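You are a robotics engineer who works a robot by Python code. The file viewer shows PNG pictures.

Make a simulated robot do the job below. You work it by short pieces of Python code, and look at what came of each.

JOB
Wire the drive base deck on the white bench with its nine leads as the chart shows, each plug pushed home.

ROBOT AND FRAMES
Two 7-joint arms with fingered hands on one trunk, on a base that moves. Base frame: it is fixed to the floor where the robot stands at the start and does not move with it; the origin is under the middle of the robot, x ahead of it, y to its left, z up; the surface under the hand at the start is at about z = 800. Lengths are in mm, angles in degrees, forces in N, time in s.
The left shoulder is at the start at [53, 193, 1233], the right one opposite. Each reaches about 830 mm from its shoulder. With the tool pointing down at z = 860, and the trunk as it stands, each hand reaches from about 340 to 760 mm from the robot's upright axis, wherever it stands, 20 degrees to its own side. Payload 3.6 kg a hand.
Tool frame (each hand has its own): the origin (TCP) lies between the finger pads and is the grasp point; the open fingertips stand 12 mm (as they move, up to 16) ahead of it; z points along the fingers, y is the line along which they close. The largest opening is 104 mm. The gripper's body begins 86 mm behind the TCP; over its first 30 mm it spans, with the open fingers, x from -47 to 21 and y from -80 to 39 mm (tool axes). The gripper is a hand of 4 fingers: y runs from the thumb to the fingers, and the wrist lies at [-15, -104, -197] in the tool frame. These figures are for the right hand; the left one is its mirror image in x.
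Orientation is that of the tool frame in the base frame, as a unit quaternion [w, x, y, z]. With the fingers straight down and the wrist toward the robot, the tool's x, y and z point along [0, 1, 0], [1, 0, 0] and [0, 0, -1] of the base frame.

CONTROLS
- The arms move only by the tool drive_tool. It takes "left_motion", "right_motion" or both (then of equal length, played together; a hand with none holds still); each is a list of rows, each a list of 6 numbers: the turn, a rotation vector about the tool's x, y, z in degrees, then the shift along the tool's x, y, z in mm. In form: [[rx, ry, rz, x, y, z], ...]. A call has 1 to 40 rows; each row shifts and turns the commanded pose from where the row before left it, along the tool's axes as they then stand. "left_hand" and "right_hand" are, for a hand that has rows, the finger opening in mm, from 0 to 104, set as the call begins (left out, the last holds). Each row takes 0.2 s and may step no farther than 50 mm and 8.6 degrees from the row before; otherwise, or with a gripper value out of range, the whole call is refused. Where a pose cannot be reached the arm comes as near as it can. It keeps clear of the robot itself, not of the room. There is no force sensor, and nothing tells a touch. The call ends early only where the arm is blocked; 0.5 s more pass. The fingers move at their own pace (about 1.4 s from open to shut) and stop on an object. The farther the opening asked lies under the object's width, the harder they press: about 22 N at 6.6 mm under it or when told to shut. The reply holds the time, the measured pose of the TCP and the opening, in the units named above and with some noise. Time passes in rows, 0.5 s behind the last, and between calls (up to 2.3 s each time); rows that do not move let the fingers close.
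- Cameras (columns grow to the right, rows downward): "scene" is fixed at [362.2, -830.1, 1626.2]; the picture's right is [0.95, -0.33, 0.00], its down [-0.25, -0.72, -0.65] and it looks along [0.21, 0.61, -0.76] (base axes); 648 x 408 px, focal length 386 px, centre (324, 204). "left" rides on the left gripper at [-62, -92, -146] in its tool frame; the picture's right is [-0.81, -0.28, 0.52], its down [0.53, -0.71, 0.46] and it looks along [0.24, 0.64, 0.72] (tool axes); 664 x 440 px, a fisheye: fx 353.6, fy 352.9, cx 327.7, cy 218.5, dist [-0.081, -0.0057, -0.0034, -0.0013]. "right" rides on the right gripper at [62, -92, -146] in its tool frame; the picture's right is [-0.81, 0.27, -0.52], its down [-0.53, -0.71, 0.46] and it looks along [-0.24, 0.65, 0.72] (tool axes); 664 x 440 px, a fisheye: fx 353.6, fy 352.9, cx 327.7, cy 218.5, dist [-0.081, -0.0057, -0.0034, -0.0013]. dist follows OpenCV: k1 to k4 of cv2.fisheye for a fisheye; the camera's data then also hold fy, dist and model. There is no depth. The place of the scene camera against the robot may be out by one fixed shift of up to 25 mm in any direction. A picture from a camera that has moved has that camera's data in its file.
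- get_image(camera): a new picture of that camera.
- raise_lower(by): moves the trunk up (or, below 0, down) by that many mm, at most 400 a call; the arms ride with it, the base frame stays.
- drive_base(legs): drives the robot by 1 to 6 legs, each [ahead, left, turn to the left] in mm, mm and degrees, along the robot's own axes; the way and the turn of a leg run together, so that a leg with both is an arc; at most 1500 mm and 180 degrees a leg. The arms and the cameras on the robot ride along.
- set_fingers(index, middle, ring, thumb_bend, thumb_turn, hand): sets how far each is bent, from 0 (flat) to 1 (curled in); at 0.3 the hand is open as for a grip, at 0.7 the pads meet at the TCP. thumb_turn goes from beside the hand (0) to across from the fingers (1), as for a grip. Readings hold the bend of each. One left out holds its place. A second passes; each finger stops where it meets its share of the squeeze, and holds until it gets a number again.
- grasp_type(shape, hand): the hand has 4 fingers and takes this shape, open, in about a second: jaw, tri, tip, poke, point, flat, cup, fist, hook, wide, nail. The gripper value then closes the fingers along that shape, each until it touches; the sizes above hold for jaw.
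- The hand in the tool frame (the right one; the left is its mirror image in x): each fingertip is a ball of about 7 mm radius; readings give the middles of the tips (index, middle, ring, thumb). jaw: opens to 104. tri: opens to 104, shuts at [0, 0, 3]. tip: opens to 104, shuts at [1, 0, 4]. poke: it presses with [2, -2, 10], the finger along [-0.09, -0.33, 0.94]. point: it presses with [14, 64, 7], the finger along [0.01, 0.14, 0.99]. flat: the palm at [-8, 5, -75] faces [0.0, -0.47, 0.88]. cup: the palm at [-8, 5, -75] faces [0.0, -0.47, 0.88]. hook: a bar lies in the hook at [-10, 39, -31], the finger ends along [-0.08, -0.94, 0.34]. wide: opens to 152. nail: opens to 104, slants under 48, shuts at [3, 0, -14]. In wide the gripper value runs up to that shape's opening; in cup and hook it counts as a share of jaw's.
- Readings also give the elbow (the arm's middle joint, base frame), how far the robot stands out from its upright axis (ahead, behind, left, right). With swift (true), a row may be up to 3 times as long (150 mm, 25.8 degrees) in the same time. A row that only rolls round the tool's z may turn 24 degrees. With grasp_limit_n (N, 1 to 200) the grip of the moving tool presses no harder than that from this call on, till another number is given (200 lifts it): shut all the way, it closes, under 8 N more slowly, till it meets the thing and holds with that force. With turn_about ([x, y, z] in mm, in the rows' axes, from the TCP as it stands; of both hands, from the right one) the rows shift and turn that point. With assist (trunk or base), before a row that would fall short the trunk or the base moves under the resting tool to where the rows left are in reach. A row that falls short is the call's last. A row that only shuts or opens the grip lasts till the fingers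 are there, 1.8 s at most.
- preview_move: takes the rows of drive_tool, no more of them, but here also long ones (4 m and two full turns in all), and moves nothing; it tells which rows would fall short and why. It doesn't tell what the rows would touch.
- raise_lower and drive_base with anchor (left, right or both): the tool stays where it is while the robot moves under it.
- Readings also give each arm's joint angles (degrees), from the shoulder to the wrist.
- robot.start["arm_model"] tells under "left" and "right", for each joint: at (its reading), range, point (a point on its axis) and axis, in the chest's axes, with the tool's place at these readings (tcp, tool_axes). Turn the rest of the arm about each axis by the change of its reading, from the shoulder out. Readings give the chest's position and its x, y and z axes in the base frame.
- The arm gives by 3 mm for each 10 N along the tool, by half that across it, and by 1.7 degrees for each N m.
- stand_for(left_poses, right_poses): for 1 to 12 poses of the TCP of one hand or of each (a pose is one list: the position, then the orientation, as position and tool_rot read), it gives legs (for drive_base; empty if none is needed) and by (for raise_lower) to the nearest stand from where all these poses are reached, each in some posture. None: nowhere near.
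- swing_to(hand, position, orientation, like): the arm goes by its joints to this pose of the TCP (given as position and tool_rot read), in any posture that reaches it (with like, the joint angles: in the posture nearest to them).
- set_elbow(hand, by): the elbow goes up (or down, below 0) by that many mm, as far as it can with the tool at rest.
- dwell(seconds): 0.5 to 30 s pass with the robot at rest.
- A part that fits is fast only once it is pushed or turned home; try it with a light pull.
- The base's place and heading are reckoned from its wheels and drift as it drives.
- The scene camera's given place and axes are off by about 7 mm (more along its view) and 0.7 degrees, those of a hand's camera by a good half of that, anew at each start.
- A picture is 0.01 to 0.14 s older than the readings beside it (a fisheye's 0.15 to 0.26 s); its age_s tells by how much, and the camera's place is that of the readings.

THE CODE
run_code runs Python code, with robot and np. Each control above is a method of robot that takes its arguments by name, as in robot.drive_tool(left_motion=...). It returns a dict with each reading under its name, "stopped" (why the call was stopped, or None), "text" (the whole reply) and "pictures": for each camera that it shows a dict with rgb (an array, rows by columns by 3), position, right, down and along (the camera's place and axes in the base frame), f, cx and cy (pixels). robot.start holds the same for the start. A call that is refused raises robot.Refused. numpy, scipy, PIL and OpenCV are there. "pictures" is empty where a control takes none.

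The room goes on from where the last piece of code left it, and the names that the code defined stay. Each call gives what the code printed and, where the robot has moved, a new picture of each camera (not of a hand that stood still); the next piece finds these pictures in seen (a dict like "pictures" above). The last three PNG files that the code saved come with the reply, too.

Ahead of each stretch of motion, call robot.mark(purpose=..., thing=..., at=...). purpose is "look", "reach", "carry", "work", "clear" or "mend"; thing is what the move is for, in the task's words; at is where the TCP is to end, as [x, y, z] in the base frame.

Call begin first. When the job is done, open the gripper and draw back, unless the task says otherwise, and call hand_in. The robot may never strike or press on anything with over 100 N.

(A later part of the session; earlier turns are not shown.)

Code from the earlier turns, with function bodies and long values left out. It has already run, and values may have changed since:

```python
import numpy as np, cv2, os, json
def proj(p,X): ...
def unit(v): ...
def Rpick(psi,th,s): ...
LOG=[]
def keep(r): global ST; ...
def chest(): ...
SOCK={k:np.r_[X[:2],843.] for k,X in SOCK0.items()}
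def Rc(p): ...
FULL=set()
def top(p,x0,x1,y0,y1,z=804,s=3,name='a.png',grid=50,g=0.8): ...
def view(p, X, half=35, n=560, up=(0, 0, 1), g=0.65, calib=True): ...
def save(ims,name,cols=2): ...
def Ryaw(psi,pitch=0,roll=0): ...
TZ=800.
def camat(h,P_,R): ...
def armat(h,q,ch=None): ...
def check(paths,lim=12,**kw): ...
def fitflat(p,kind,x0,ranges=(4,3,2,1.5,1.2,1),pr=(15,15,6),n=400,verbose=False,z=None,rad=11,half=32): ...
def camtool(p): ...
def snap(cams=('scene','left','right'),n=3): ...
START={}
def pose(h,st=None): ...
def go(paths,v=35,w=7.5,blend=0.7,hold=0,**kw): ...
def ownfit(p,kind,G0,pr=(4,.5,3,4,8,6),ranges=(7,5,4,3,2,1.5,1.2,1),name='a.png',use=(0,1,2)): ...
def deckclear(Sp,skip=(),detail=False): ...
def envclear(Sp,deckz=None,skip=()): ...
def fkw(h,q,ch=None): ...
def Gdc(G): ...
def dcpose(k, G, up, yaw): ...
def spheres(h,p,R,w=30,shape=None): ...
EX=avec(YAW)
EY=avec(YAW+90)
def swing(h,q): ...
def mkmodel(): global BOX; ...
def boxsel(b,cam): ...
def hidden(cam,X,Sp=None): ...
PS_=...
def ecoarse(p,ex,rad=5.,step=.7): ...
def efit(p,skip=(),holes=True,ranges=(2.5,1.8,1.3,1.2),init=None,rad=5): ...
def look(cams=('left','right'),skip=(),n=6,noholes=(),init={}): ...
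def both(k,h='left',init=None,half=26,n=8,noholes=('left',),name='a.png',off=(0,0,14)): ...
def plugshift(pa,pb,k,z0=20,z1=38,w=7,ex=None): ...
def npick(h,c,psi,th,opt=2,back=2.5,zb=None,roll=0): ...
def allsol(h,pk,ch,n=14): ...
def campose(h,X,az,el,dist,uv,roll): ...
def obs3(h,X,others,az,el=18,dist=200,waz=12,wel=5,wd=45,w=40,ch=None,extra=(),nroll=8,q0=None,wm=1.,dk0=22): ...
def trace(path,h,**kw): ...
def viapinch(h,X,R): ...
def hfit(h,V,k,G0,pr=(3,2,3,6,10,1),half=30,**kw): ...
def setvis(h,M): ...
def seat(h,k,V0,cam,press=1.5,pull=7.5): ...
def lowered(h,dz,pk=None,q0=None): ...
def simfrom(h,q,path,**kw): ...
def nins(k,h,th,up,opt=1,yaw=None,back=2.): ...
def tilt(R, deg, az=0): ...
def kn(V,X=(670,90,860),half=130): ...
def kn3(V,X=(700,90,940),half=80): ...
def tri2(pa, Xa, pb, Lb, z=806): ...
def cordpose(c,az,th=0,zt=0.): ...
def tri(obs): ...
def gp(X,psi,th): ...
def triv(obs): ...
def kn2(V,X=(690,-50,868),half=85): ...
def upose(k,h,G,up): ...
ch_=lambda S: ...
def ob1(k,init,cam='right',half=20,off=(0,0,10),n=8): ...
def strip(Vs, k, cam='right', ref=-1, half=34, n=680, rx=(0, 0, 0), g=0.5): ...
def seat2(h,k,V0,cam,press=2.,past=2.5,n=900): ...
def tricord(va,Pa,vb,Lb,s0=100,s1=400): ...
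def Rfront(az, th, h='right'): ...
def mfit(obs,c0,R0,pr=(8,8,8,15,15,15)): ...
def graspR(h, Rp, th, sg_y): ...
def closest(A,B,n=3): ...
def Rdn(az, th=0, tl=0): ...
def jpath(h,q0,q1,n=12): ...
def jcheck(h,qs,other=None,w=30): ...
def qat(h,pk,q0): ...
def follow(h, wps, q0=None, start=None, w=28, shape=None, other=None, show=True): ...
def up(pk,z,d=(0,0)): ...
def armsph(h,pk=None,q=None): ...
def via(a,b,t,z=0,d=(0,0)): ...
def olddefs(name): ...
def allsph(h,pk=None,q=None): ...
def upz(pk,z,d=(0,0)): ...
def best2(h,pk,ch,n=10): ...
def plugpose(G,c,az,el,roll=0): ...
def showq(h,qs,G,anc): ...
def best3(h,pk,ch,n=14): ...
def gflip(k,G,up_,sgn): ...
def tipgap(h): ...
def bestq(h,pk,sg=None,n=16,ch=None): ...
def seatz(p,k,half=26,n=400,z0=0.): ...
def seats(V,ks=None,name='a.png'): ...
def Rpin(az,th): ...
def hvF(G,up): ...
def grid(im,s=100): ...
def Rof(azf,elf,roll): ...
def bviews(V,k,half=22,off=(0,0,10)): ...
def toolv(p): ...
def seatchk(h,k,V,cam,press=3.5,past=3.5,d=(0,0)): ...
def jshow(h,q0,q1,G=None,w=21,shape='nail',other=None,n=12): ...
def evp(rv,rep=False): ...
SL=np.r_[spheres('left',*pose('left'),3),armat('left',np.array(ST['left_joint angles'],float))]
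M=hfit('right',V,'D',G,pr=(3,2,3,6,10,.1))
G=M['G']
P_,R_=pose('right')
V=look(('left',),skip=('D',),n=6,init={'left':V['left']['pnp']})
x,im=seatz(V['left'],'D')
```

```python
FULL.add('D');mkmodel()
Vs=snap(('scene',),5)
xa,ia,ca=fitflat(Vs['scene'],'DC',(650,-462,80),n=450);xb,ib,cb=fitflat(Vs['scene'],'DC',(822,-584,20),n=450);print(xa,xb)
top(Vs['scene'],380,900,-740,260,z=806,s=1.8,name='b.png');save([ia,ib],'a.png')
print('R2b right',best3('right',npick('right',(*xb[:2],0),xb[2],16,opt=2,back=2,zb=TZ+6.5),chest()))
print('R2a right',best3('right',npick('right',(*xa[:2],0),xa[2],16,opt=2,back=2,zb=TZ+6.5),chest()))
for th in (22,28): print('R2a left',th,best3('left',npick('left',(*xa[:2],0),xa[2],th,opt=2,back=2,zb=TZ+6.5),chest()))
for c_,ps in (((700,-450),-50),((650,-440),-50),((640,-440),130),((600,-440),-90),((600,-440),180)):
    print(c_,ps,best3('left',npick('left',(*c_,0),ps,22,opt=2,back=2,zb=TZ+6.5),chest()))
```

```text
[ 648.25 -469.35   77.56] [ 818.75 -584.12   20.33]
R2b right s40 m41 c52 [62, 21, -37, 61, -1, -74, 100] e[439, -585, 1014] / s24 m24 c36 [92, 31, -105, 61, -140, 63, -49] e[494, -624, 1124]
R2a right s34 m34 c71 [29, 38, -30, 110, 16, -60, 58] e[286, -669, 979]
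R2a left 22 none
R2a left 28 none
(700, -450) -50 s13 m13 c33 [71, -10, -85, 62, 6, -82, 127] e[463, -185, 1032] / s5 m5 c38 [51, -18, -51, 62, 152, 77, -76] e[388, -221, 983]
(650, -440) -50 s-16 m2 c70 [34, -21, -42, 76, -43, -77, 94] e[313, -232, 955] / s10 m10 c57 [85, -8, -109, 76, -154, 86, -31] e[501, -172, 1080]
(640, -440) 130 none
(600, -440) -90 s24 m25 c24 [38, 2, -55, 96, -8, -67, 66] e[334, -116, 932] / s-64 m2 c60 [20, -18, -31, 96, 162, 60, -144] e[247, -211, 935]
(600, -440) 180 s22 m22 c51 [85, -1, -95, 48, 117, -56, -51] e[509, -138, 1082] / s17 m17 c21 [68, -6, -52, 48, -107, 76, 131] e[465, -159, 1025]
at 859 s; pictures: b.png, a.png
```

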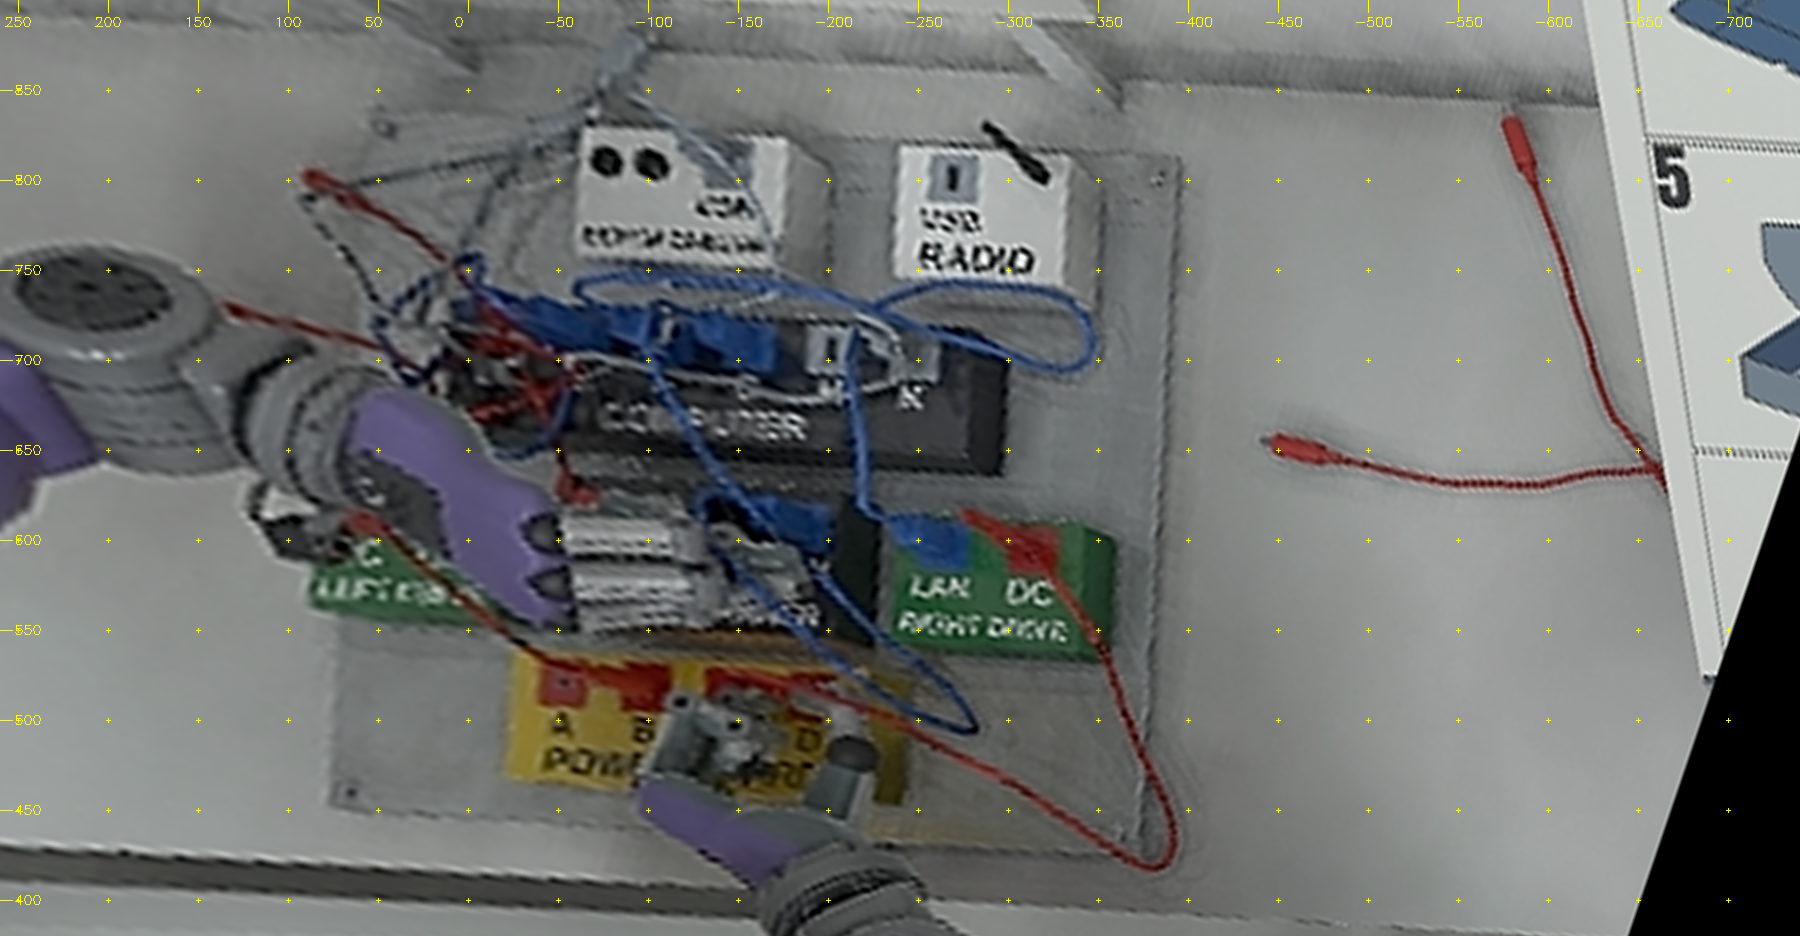

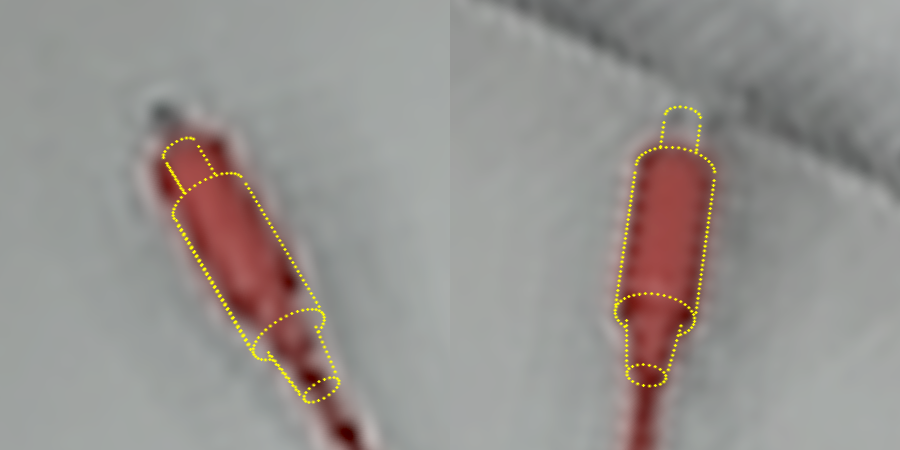

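```python
pn=npick('right',(*xb[:2],0),xb[2],16,opt=2,back=2,zb=TZ+6.5)
p0=pose('right');a1=upz(p0,10,(-30,0));a2=upz(p0,62,(-36,-25));a3=upz(p0,75,(-20,-130))
qa=follow('right',[a1,a2,a3],w=18,shape='nail',other=SL)[0]
qm=qat('right',(np.array([690,-490,905.]),Rpick(48,14,-1)),[46,30,-35,119,6,-98,80]);jshow('right',qa,qm,None,21,other=SL)
qh=qat('right',upz(pn,40),[62,21,-37,61,-1,-74,100]);jshow('right',qm,qh,None,21,other=SL);follow('right',[upz(pn,40),pn],q0=qm,start=fkw('right',qm),w=21,shape='nail')
```

```text
n 8 err 1.6 margin 2 {'bench': 28, 'deck': 2} body 33 other 44 q [ 11  55 -55 142 -49 -28  -9] elbow [ 209. -728. 1029.]
q [ 46.  32. -32. 117.   7. -97.  80.] err 0.0 elbow [ 364. -640.  989.]
[ 499. -344.  928.] low 883  {} body 87 other 80
[ 558. -386.  908.] low 882  {'deck': 37} body 115 other 77
[ 605. -425.  895.] low 882  {} body 145 other 116
[ 640. -457.  888.] low 875  {} body 168 other 146
[ 664. -478.  888.] low 877  {} body 187 other 124
[ 681. -489.  893.] low 889  {'poster': 43} body 201 other 137
[ 690. -490.  905.] low 909  {'poster': 31} body 211 other 183
q [ 63.  23. -36.  69.   1. -81.  97.] err 0.0 elbow [ 440. -596. 1021.]
[ 690. -490.  905.] low 909  {'poster': 31} body 211 other 183
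[ 718. -503.  892.] low 896  {'poster': 27} body 211 other 199
[ 744. -518.  879.] low 883  {'poster': 25} body 211 other 208
[ 766. -534.  866.] low 870  {'poster': 26} body 211 other 216
[ 786. -550.  854.] low 858  {'poster': 29} body 211 other 224
[ 804. -568.  843.] low 847  {'back': 40, 'poster': 34, 'bench': 46} body 212 other 228
[ 818. -585.  833.] low 837  {'back': 28, 'poster': 41, 'bench': 35} body 213 other 233
n 9 err 0.0 margin 18 {'back': 28, 'poster': 30, 'bench': -5} body 195 other 999 q [ 60  18 -30  61  -5 -74  96] elbow [ 435. -573. 1006.]
at 859 s; pictures: none, as the robot has not moved
```

```python
a3=upz(p0,72,(-15,-150));qm=qat('right',(np.array([690,-490,940.]),Rpick(48,16,-1)),[46,28,-35,119,6,-98,80])
robot.mark(purpose='clear',thing='red plug in power board port D',at=a3[0].round().tolist())
r=keep(robot.drive_tool(right_motion=[[0]*6],right_hand=19))
go({'right':[a1,a2,a3]},v=20,right_hand=21)
V=look(n=4,noholes=('right',));seats(V,['D','B'],name='c.png')
jshow('right',np.array(ST['right_joint angles'],float),qm,None,21,other=SL)
robot.mark(purpose='reach',thing='red plug of lead R2 for power board port C',at=pn[0].round().tolist())
swing('right',qm);go({'right':[upz(pn,40),upz(pn,22)]},v=30)
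V=snap(('right',),5);x,im,c=fitflat(V['right'],'DC',xb,n=640,rad=0,ranges=(3,2,1.5,1.2,1));print(x);save([im],'a.png',1)
```

```text
q [  48.   32.  -29.  120.   10. -101.   79.] err 0.0 elbow [ 372. -641.  994.]
right at [ 504.6 -363.8  924.5] err [ 1.46  0.82 -1.4 ] 0.24 deg w 19.5 q [  8.  58. -49. 141. -51. -24.  -4.] elbow [204.0, -738.1, 1041.6] t 863.3
left 0 374 med 0.29 [ 0.    0.18 -0.01 -3.19 -1.91  0.99] sd [0.09 0.09 0.2 ]
right 0 585 med 0.44 [ 0.14  0.    0.14 -0.55  2.94  1.11] sd [0.29 0.3  0.28]
D left [ 0.52 -0.16  0.31] dist 182 el 24
B left [0.01 0.02 0.78] dist 114 el 41
[ 505. -366.  926.] low 882  {} body 105 other 94
[ 569. -410.  917.] low 887  {} body 130 other 101
[ 617. -450.  913.] low 898  {} body 157 other 142
[ 651. -479.  912.] low 897  {} body 174 other 159
[ 673. -496.  916.] low 904  {} body 187 other 141
[ 685. -499.  925.] low 920  {'poster': 40} body 196 other 163
[ 690. -491.  941.] low 945  {'poster': 25} body 204 other 208
stopped None q [  48.   32.  -28.  120.   10. -101.   79.] pos [690.4, -490.5, 941.3] elbow [373.5, -639.5, 994.2] t 865.5
right at [ 818.  -586.4  815.6] err [ 0.16 -1.09  0.53] 0.46 deg w 19.5 q [ 60.  19. -29.  66.  -5. -77.  94.] elbow [435.2, -577.8, 1008.8] t 868.0
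[ 819.78 -582.1    19.92]
at 868 s; pictures: scene, right, c.png, a.png
```

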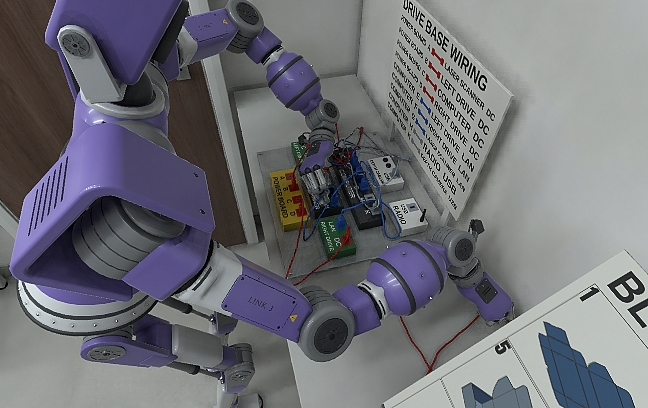

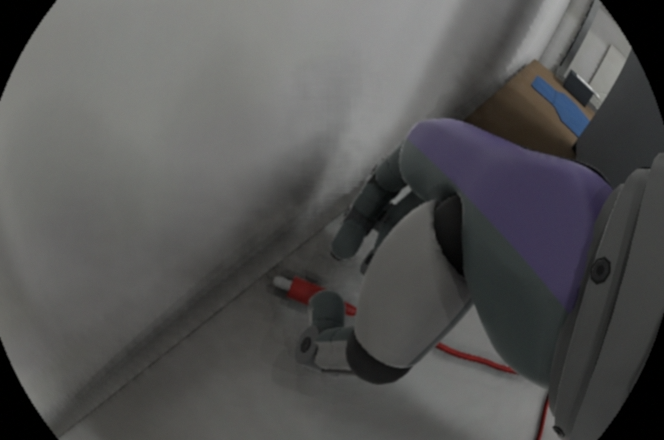

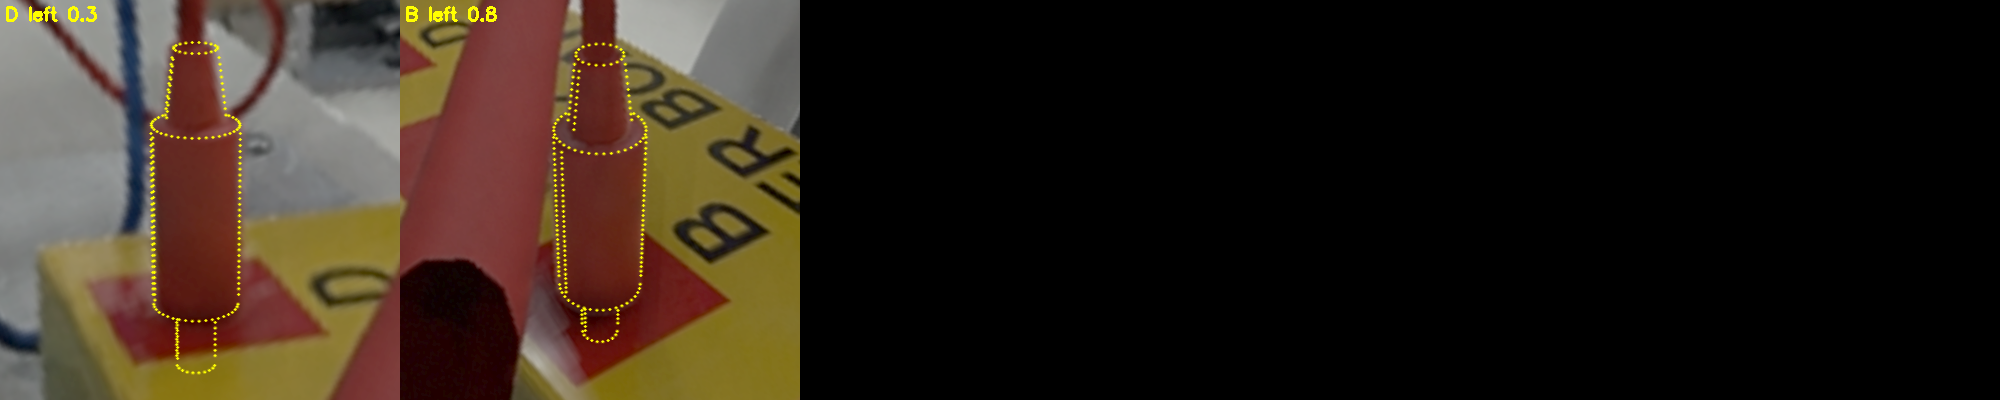

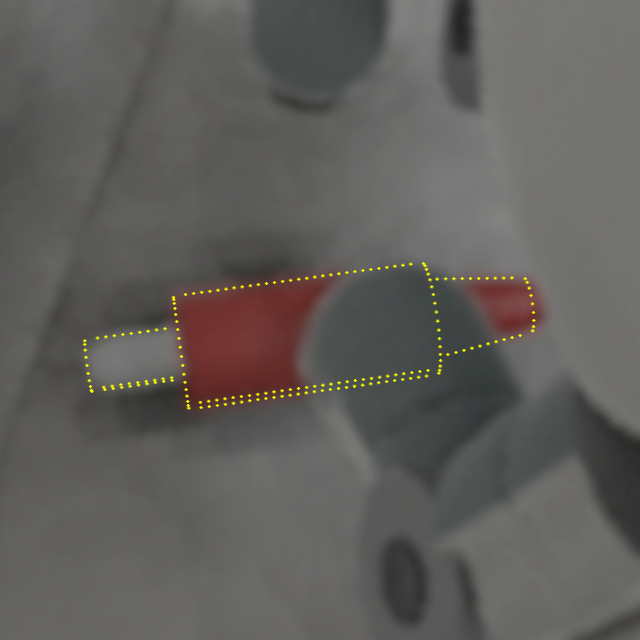

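```python
pn=npick('right',(x[0],x[1],0),x[2],15,opt=2,back=2.8,zb=TZ+6.5);G0=(pn[1].T@(c-pn[0]),pn[1].T@Ryaw(x[2]))
START['right']=camtool(V['right'])
go({'right':[upz(pn,10),upz(pn,-2)]},v=7,w=3)
Vy=snap(('right',),3);im0=view(Vy['right'],c,30,640,g=.6)
r=keep(robot.drive_tool(right_motion=[[0]*6],right_hand=0,grasp_limit_n=200));print(ST['right_gripper_width'],tipgap('right'),ST['right_position'])
robot.mark(purpose='carry',thing='red plug of lead R2 to power board port C',at=[522,-171,876])
P_,R_=pose('right');go({'right':[(P_+[-1,0,16],R_),(P_+[-20,5,50],R_)]},v=10);print(ST['right_gripper_width'],tipgap('right'),ST['right_fingertips'])
Vy=snap(('right',),5);G=ownfit(Vy['right'],'DC',G0,pr=(4,1,3,6,8,.1),use=(0,2));print(G0[0],G0[1][:,0]);save([im0],'b.png',1)
```

```text
right at [ 817.8 -582.2  793.7] err [-0.06  1.44  2.64] 0.34 deg w 20.9 q [ 60.  17. -29.  60.  -7. -75.  95.] elbow [441.8, -563.8, 1008.8] t 869.6
11.0 24.6 [818.0, -582.3, 793.7]
right at [ 796.8 -579.2  842.1] err [-1.06 -0.56  1.04] 0.25 deg w 6.0 q [ 58.  21. -28.  76.  -4. -86.  93.] elbow [425.7, -583.8, 1003.0] t 872.4
6.0 19.6 [[3.7, 8.3, -13.7], [-8.1, -2.9, -58.3], [-24.7, -4.9, -65.4], [2.0, -11.1, -15.7]]
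x [-0.15  1.51 -2.03  4.73 -1.1   0.  ] 
sd [0.1  0.55 0.84 0.66 0.97 0.1 ] inl [48] med res 0.41
G [  5.23  -2.31 -11.08] axis [ 0.97 -0.08  0.24] y [-0.08 -1.   -0.02]
[  5.9  -0.8 -13. ] [0.97 0.   0.26]
at 872 s; pictures: scene, right, a.png, b.png
```

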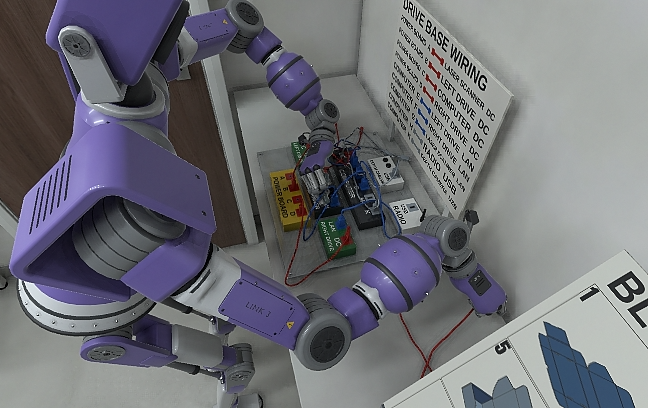

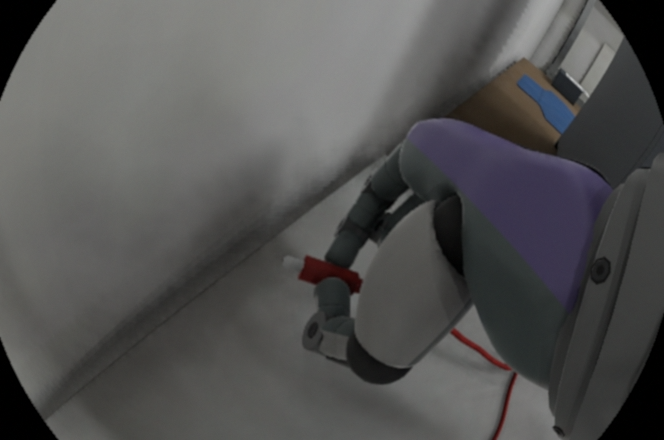

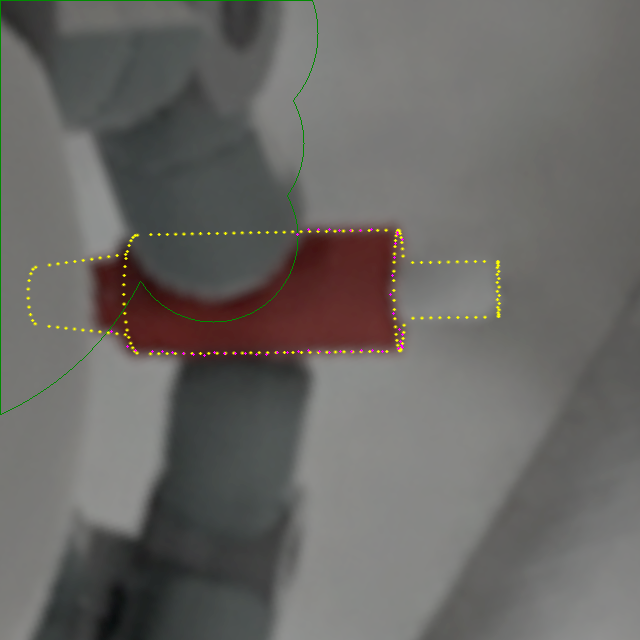

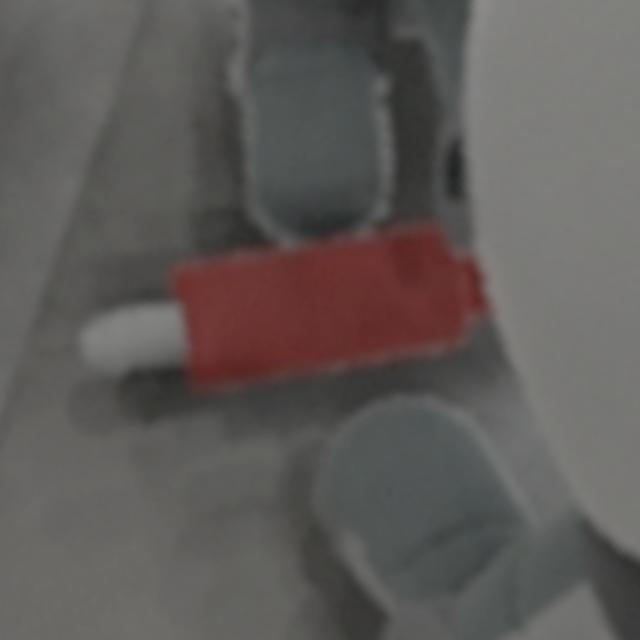

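```python
G=(np.array([5.6,-3.2,-12.8]),Gdc((G[0],np.c_[unit(np.array([.965,-.02,.26])),G[1][:,1:]]))[1])
hvC=dcpose('C',G,13,86);pL=upz(pose('left'),8,(14,0));qLn=qat('left',pL,ST['left_joint angles']);SL=np.r_[spheres('left',*pL,3),armat('left',qLn)];print(envclear(SL))
c_=camat('left',*pL);d=SOCK['C']-c_['position'];print(c_['position'],np.degrees(np.arctan2(d[1],d[0])),proj(c_,SOCK['C']))
h0=dcpose('C',G,-9.2,86);print([round(deckclear(s[None])) for s in spheres('right',*h0,6,'nail')])
pm=(np.array([680,-470,905.]),Rpick(52,14,-1));qm=follow('right',[pm],w=6,shape='nail')[0]
hi=upz(hvC,48,(-10,-200));qd=qat('right',hi,[15,55,-55,137,-48,-28,-8]);jshow('right',qm,qd,G,6,other=SL)
tail=[upz(hvC,62,(-28,-120)),upz(hvC,58,(-24,-30)),upz(hvC,36,(-12,0)),upz(hvC,12,(-2,0)),hvC]
follow('right',tail+[h0],q0=qd,start=hi,w=6,shape='nail',other=SL)
```

```text
q [ 104.   45. -123.   90.   -2.   58.   18.] err 0.0 elbow [ 467.  101. 1180.]
{'left': 239, 'door': 152, 'back': 206, 'chart': 162, 'poster': 476, 'bench': 88, 'deck': 10}
[577.69 -61.68 924.87] -121.75512280818823 [536.21 180.39]
[8, 9, 3, 8, 1, 8, 13, 5, 26, 13, 23, 49, 91, 76]
n 7 err 0.1 margin 18 {'back': 53, 'poster': 36, 'bench': 45} body 199 other 999 q [ 45  31 -32 119   7 -97  78] elbow [ 360. -633.  983.]
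q [  7.  53. -51. 141. -56. -33.  -4.] err 0.0 elbow [ 195. -722. 1026.]
[ 680. -470.  905.] low 909 ('tip', array([ 692., -449.,  918.])) {'poster': 37} body 202 other 158
[ 671. -478.  892.] low 889 ('tip', array([ 675., -452.,  900.])) {} body 193 other 124
[ 656. -477.  886.] low 879 ('tip', array([ 652., -449.,  887.])) {} body 178 other 124
[ 634. -465.  888.] low 877 ('tip', array([ 623., -440.,  880.])) {} body 161 other 150
[ 604. -442.  895.] low 884 ('tip', array([ 588., -424.,  880.])) {} body 142 other 128
[ 564. -409.  907.] low 878 ('tip', array([ 547., -402.,  886.])) {'deck': 48} body 115 other 98
[ 513. -371.  924.] low 877 ('tip', array([ 499., -373.,  900.])) {} body 90 other 101
n 10 err 0.1 margin 3 {'bench': 31, 'deck': 1} body 0 other 38 q [ 17  13 -67 109 -62 -37 -15] elbow [ 216. -530.  919.]
at 872 s; pictures: none, as the robot has not moved
```

```python
hvC=dcpose('C',G,13,91);h0=dcpose('C',G,-9.2,91);print([round(deckclear(s[None])) for s in spheres('right',*h0,6,'nail')])
hi=upz(hvC,48,(-10,-200));qd=qat('right',hi,[22,55,-65,137,-48,-35,-8])
tail=[upz(hvC,62,(-26,-120)),upz(hvC,58,(-22,-30)),upz(hvC,36,(-10,0)),upz(hvC,12,(-2,0)),hvC]
follow('right',tail+[h0],q0=qd,start=hi,w=6,shape='nail',other=SL)
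go({'right':[pm],'left':[pL]},v=28)
jshow('right',np.array(ST['right_joint angles'],float),qd,G,6)
swing('right',qd);print(ST['right_gripper_width'],tipgap('right'))
print(check({'right':tail+[h0]}))
```

```text
[8, 9, 3, 6, 3, 11, 15, 8, 28, 13, 22, 45, 87, 71]
q [ 16.  59. -59. 140. -59. -32.   4.] err 0.1 elbow [ 225. -743. 1048.]
n 10 err 0.1 margin 3 {'bench': 24, 'deck': 3} body 24 other 34 q [ 24  17 -72 111 -58 -37 -13] elbow [ 250. -555.  924.]
right at [ 679.6 -467.7  906.5] err [-0.4  2.3  1.5] 0.42 deg w 5.9 q [ 45.  30. -32. 119.   6. -97.  78.] elbow [362.9, -628.9, 984.9] t 874.6
left at [ 572.9 -243.2  901.1] err [-0.75  0.62 -2.93] 0.53 deg w 2.3 q [ 104.   45. -123.   90.   -2.   58.   18.] elbow [468.3, 98.8, 1179.8] t 874.6
[ 680. -468.  907.] low 911 ('tip', array([ 692., -447.,  920.])) {'poster': 37} body 201 other 158
[ 677. -480.  900.] low 896 ('tip', array([ 682., -453.,  908.])) {'poster': 44} body 193 other 126
[ 666. -479.  899.] low 890 ('tip', array([ 663., -452.,  900.])) {} body 183 other 123
[ 647. -466.  903.] low 890 ('tip', array([ 636., -442.,  895.])) {} body 169 other 149
[ 615. -441.  908.] low 895 ('tip', array([ 600., -424.,  893.])) {} body 150 other 130
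[ 571. -407.  915.] low 880 ('tip', array([ 554., -400.,  894.])) {} body 126 other 98
[ 512. -370.  924.] low 877 ('tip', array([ 498., -373.,  899.])) {} body 105 other 104
stopped None q [ 13.  59. -56. 140. -58. -30.   3.] pos [512.8, -370.1, 924.0] elbow [221.0, -741.4, 1047.3] t 877.5
4.2 21.0
right max err 0.1 q end [ 23.  17. -71. 111. -57. -36. -14.] elbow [ 244. -553.  923.] wrist [ 338. -279.  918.]
  clear {'left': 542, 'door': 438, 'back': 368, 'chart': 328, 'poster': 114, 'bench': 24, 'deck': 4} q6 max 48 worst elbow y -754
rows 10 between arms 35
True
at 878 s; pictures: scene, right, left
```

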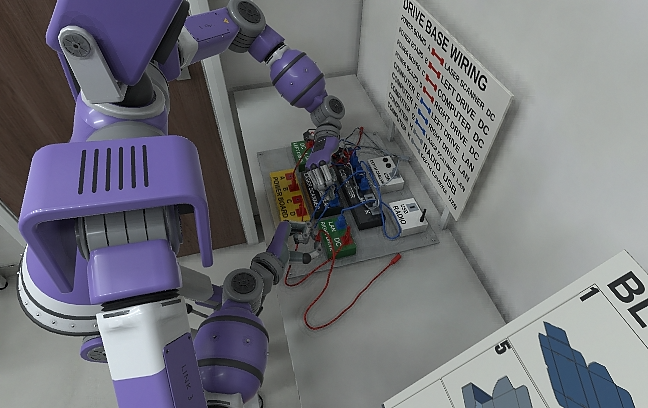

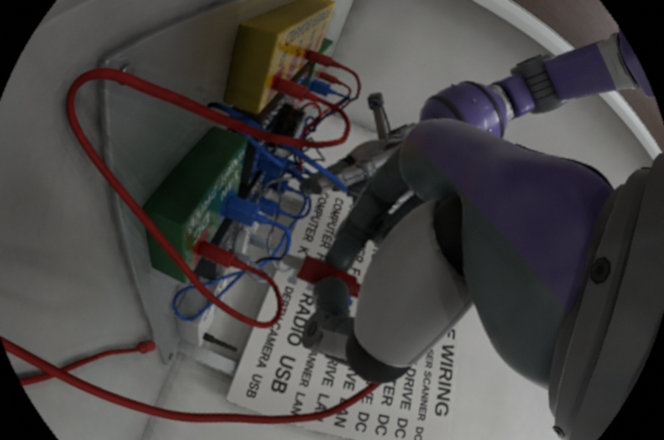

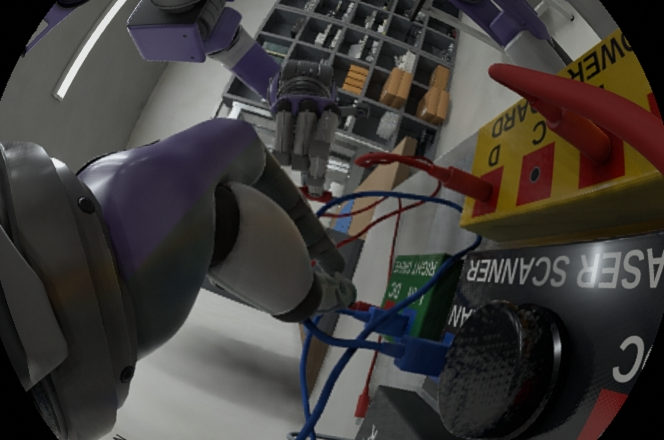

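```python
go({'right':tail},v=20)
V=both('C','right',half=26,name='b.png',off=(0,0,14),noholes=('right',));M=hfit('right',V,'C',G,pr=(3,2,3,6,10,.1))
```

```text
right at [ 523.7 -170.2  876.6] err [ 1.26 -0.42  0.53] 0.23 deg w 4.1 q [ 24.  17. -71. 115. -53. -39. -19.] elbow [249.1, -551.9, 923.5] t 881.5
left 0 394 med 0.37 [-0.16  0.24  0.4  -4.46 -2.55  0.  ] sd [0.14 0.1  0.26]
right 0 439 med 0.62 [-0.27 -0.16 -0.1  -2.99  3.73  2.91] sd [0.24 0.16 0.13]
left picture right [-0.84  0.54  0.  ] elev 28 px/mm 15.0
right picture right [ 0.52 -0.85  0.  ] elev 2 px/mm 15.0
x [ 1.01 -1.36  0.11 -1.21  3.92  0.  ] 
sd [0.09 0.17 0.2  0.6  0.53 0.1 ] inl [53, 11] med res 0.33
tip-socket [-3.71  0.13 15.51] lean x,y deg [-3.73 -1.32] yaw -85.8 | G [  6.52  -4.58 -12.44] axis [ 0.98 -0.04  0.19] vis-kin [-3.68  2.37  2.98]
at 882 s; pictures: scene, right, b.png, a.png
```

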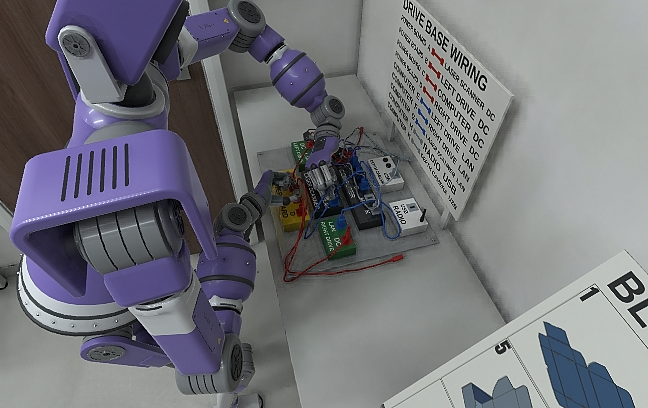

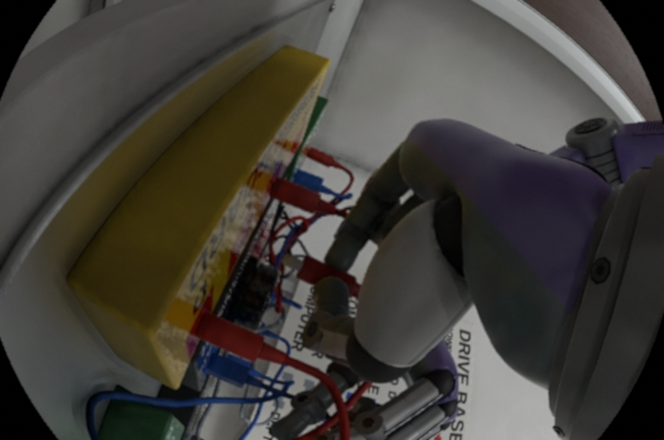

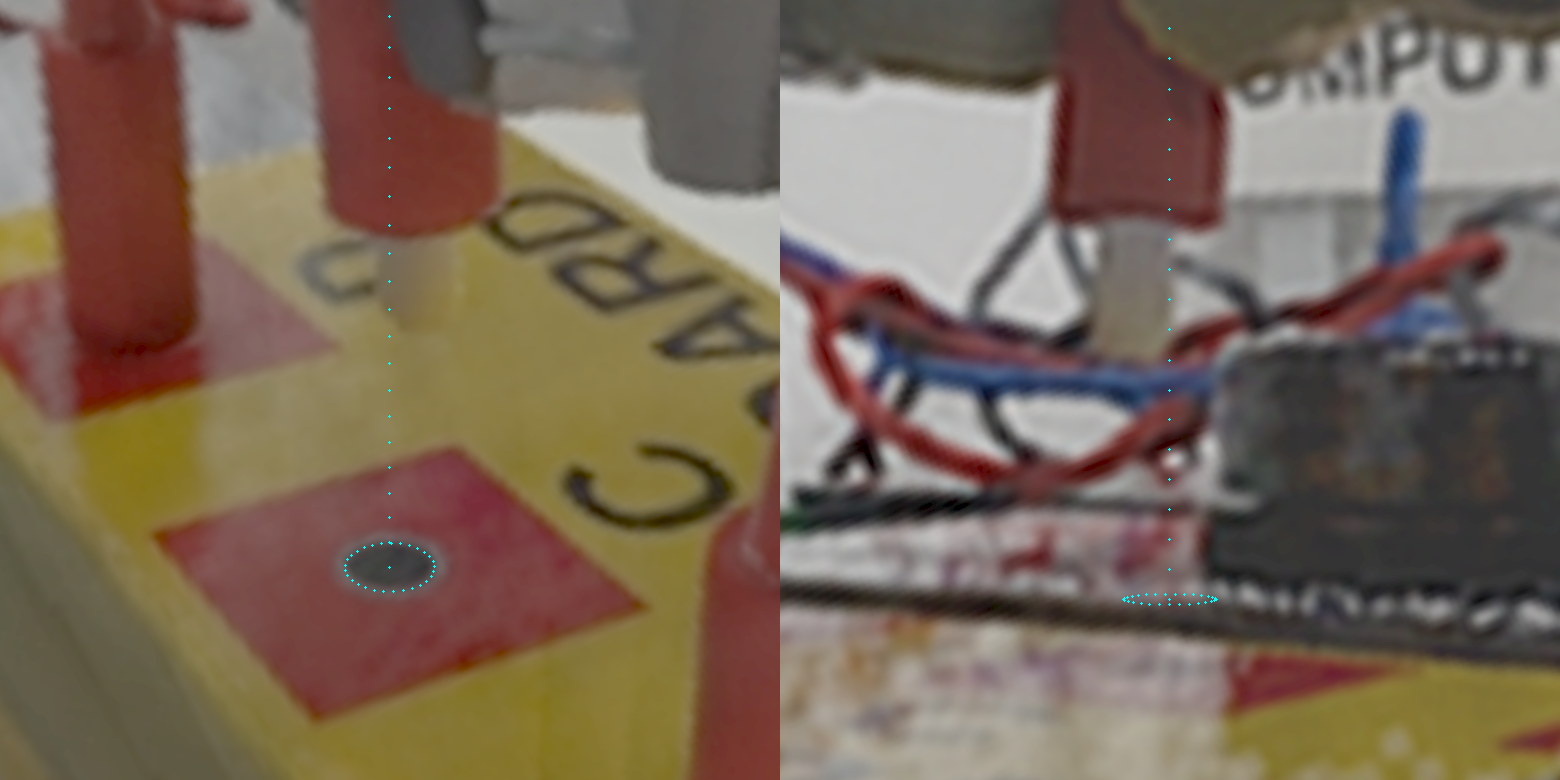

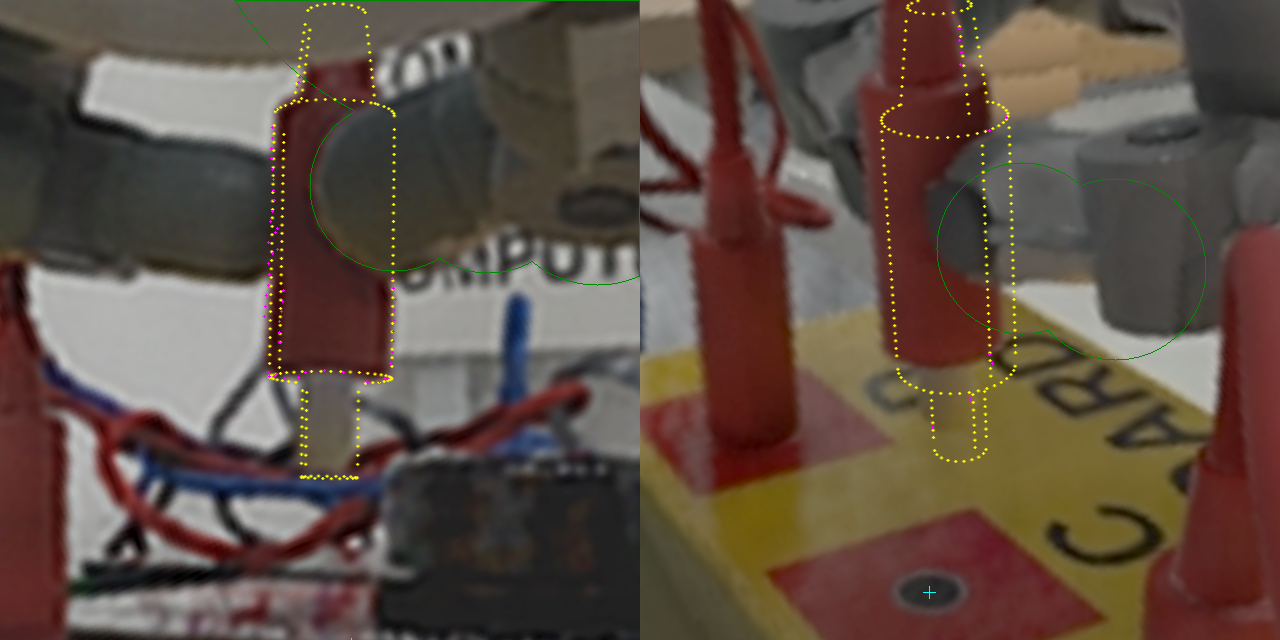

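```python
efit(V['right'],('C',),False,init=np.array([0.22,-0.38,0.21,1.15,3.93,-1.58]))
M=hfit('right',V,'C',G,pr=(3,2,3,6,10,.1))
vl,vr=bviews(V,'C',26,(0,0,14));im=vr['rgb'].copy()
for k in 'BCD':
    O=SOCK[k]+np.array([a*EX*13+b*EY*13 for a in np.linspace(-1,1,15) for b in np.linspace(-1,1,15) if max(abs(a),abs(b))==1])
    for u in proj(vr,O): cv2.circle(im,(int(u[0]),int(u[1])),1,(0,255,255),-1)
save([im],'b.png',1);print(PS_)
```

```text
right 0 591 med 0.33 [ 0.4  -0.39  0.28  0.6   2.49  4.49] sd [0.13 0.16 0.08]
x [ 1.28 -1.91 -1.48  1.73  2.6  -0.  ] 
sd [0.07 0.13 0.1  0.48 0.38 0.1 ] inl [42, 69] med res 0.31
tip-socket [-1.79  0.38 18.33] lean x,y deg [-2.23  2.28] yaw -85.4 | G [  7.18  -5.14 -13.9 ] axis [0.98 0.01 0.22] vis-kin [-0.8   1.89  6.21]
{'DC': (np.float64(12.887645331005015), np.float64(13.077663438720277)), 'LAN': (np.float64(13.172345124432526), np.float64(13.184680960072043)), 'USB': (np.float64(12.912604915054228), np.float64(13.062634170298379))}
at 882 s; pictures: a.png, b.png
```

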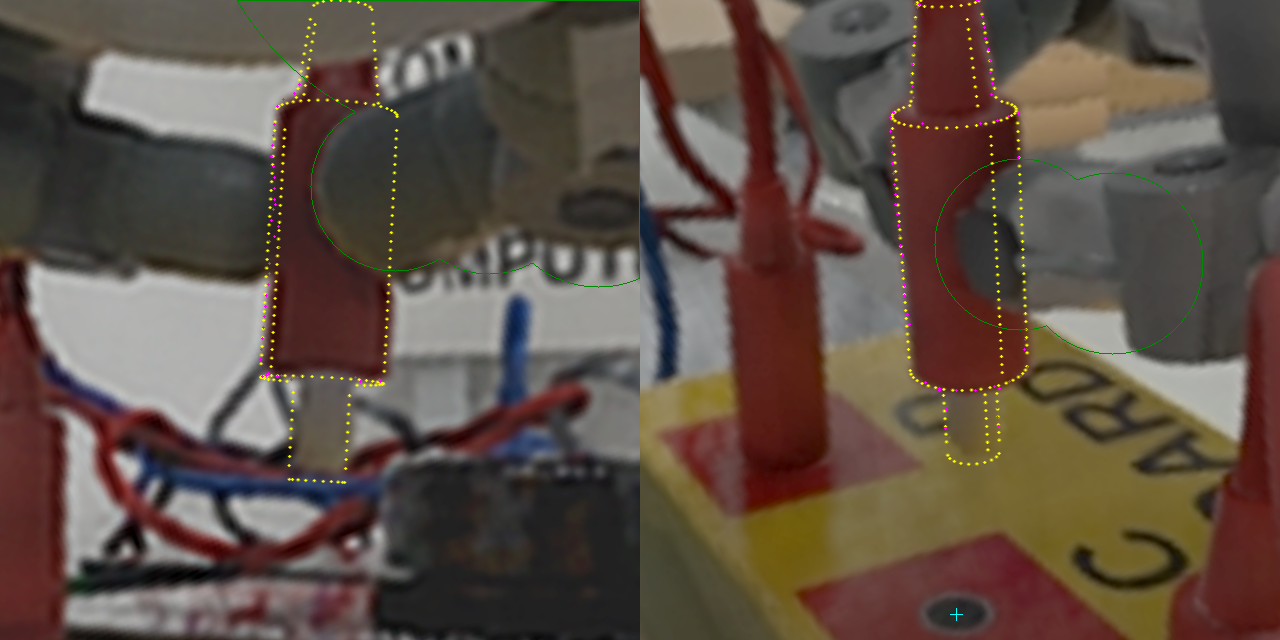

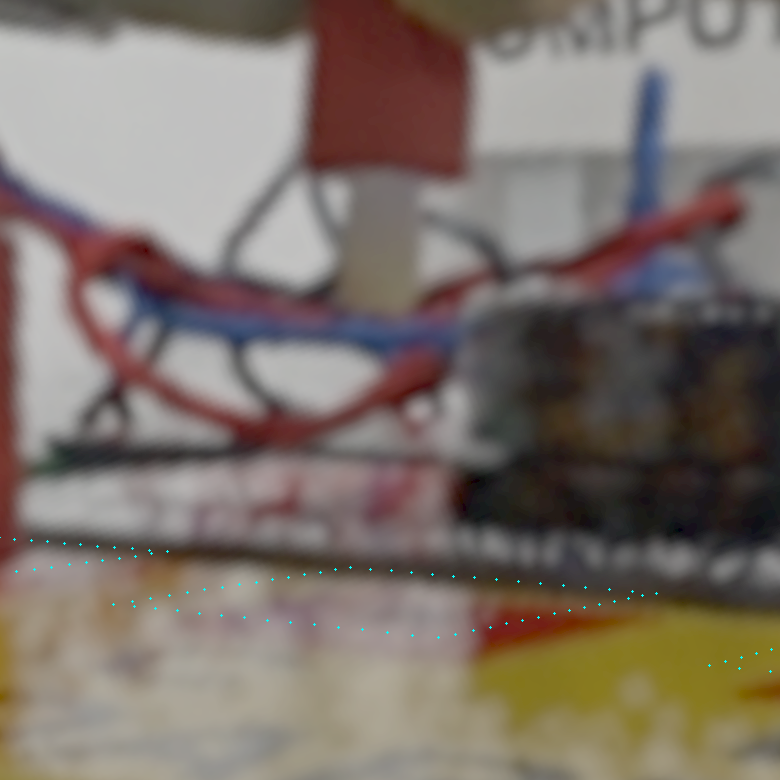

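```python
for s in LOG[-14:]: print(s['t'],s['chest position'],np.round(s['chest axes'],3).tolist()[0],s['robot x, y, heading'],s['right_position'],np.round(s['right_joint angles']))
print(fkw('right',np.array(ST['right_joint angles'],float))[0])
Vs=snap(('scene',),4);save([view(Vs['scene'],[380,-330,880],260,1000,g=.7)],'a.png',1)
A=armat('right',np.array(ST['right_joint angles'],float));print(A.round())
```

```text
854.0 [214.6, -293.3, 1235.8] [0.926, -0.005, -0.378] [181.4, -296.3, -0.2] [519.7, -215.0, 858.5] [ 20.  26. -66. 119. -50. -30. -19.]
856.1 [214.1, -293.9, 1235.8] [0.926, -0.005, -0.378] [181.4, -296.4, -0.2] [518.7, -213.8, 851.1] [ 19.  26. -65. 117. -52. -29. -18.]
857.0 [214.0, -294.0, 1235.9] [0.926, -0.005, -0.377] [181.4, -296.4, -0.2] [519.0, -215.2, 850.4] [ 19.  26. -65. 117. -52. -28. -17.]
858.7 [214.5, -294.0, 1235.8] [0.926, -0.005, -0.378] [181.4, -296.4, -0.2] [520.4, -215.6, 853.4] [ 19.  26. -65. 117. -51. -29. -18.]
860.3 [214.4, -293.8, 1235.8] [0.926, -0.005, -0.378] [181.4, -296.4, -0.2] [520.3, -215.2, 853.6] [ 19.  26. -65. 117. -51. -29. -18.]
863.3 [214.6, -295.3, 1237.2] [0.926, -0.005, -0.378] [181.4, -296.3, -0.2] [504.6, -363.8, 924.5] [  8.  58. -49. 141. -51. -24.  -4.]
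865.5 [214.6, -295.3, 1237.3] [0.926, -0.005, -0.378] [181.4, -296.4, -0.2] [690.4, -490.5, 941.3] [  48.   32.  -28.  120.   10. -101.   79.]
868.0 [214.4, -295.3, 1237.7] [0.926, -0.005, -0.378] [181.4, -296.4, -0.2] [818.0, -586.4, 815.6] [ 60.  19. -29.  66.  -5. -77.  94.]
869.6 [213.7, -294.3, 1238.2] [0.926, -0.005, -0.377] [181.4, -296.4, -0.2] [817.8, -582.2, 793.7] [ 60.  17. -29.  60.  -7. -75.  95.]
870.3 [213.8, -294.3, 1238.1] [0.926, -0.005, -0.377] [181.4, -296.4, -0.2] [818.0, -582.3, 793.7] [ 60.  17. -29.  60.  -7. -75.  95.]
872.4 [214.6, -294.7, 1237.1] [0.926, -0.005, -0.379] [181.4, -296.4, -0.2] [796.8, -579.2, 842.1] [ 58.  21. -28.  76.  -4. -86.  93.]
874.6 [214.7, -294.6, 1236.8] [0.925, -0.005, -0.379] [181.4, -296.4, -0.2] [679.6, -467.7, 906.5] [ 45.  30. -32. 119.   6. -97.  78.]
877.5 [214.6, -294.6, 1236.9] [0.925, -0.005, -0.379] [181.4, -296.4, -0.2] [512.8, -370.1, 924.0] [ 13.  59. -56. 140. -58. -30.   3.]
881.5 [214.4, -294.6, 1237.2] [0.926, -0.005, -0.378] [181.4, -296.4, -0.2] [523.7, -170.2, 876.6] [ 24.  17. -71. 115. -53. -39. -19.]
[ 522.41 -170.36  877.11]
[[ 207. -540.  919.   66.]
 [ 249. -554.  924.   66.]
 [ 292. -568.  929.   66.]
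 [ 284. -455.  911.   52.]
 [ 297. -412.  918.   72.]
 [ 308. -374.  925.   74.]
 [ 320. -337.  931.   58.]
 [ 239. -514. 1107.   58.]
 [ 244. -534. 1016.   58.]]
at 882 s; pictures: a.png
```

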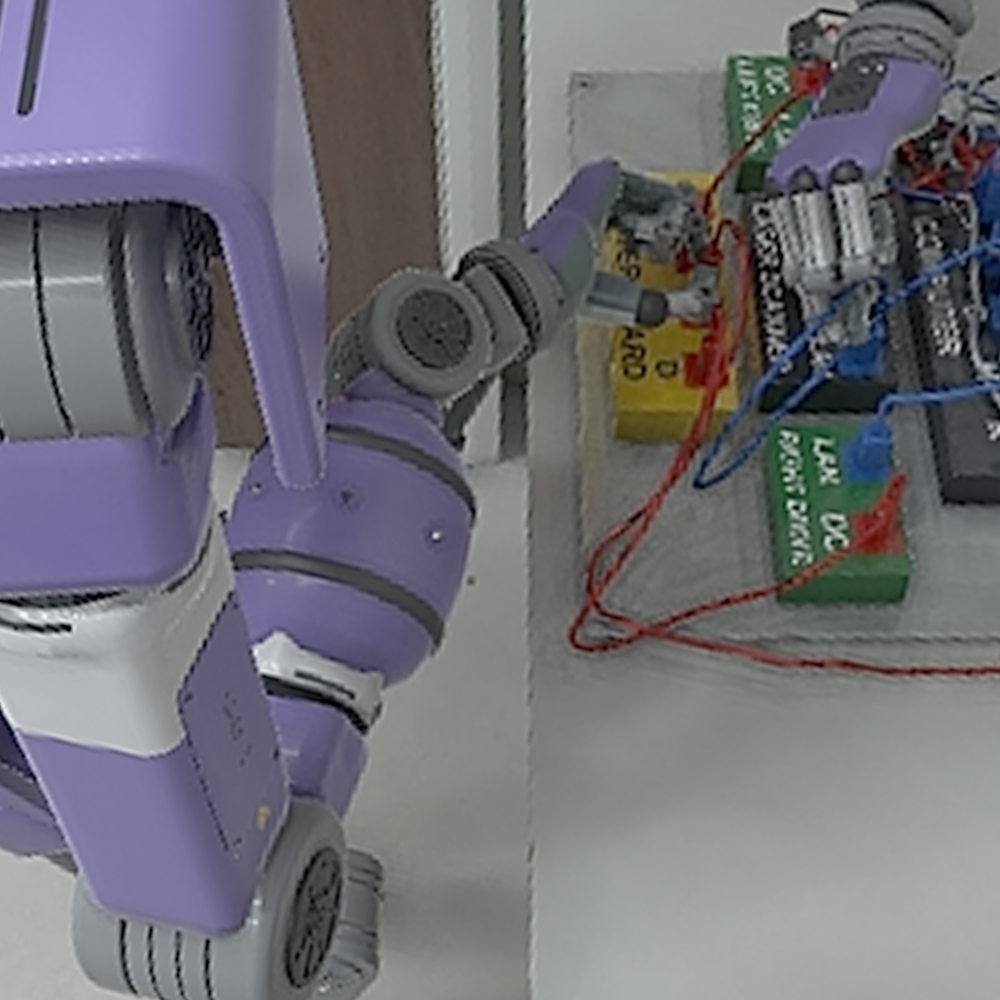

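```python
G=M['G'];P_,R_=pose('right');go({'right':[(P_+[1.8,-0.4,-12.5],R_)]},v=5)
V=both('C','right',init=V,half=18,name='b.png',off=(0,0,8),noholes=('right',));M=hfit('right',V,'C',G,pr=(3,2,3,6,10,.1))
```

```text
right at [ 525.2 -169.4  862.9] err [ 0.96  0.78 -0.67] 0.04 deg w 4.1 q [ 23.  17. -71. 112. -55. -37. -17.] elbow [245.2, -551.0, 922.5] t 882.9
left 0 377 med 0.40 [-0.15  0.21  0.36 -4.44 -2.3   0.17] sd [0.14 0.11 0.29]
right 0 721 med 0.53 [ 0.32 -0.39  0.07  0.87  2.32 -0.05] sd [0.12 0.14 0.06]
left picture right [-0.84  0.54  0.  ] elev 30 px/mm 21.7
right picture right [ 0.54 -0.84  0.  ] elev -2 px/mm 21.7
x [-0.64  0.03  0.68 -3.92  3.1  -0.  ] 
sd [0.09 0.11 0.09 0.35 0.25 0.1 ] inl [49, 80] med res 0.42
tip-socket [ 0.   -0.68  0.62] lean x,y deg [-5.25 -1.91] yaw -85.4 | G [  6.41  -5.11 -13.38] axis [ 0.98 -0.06  0.16] vis-kin [-0.04  1.55  1.49]
at 883 s; pictures: scene, right, b.png, a.png
```

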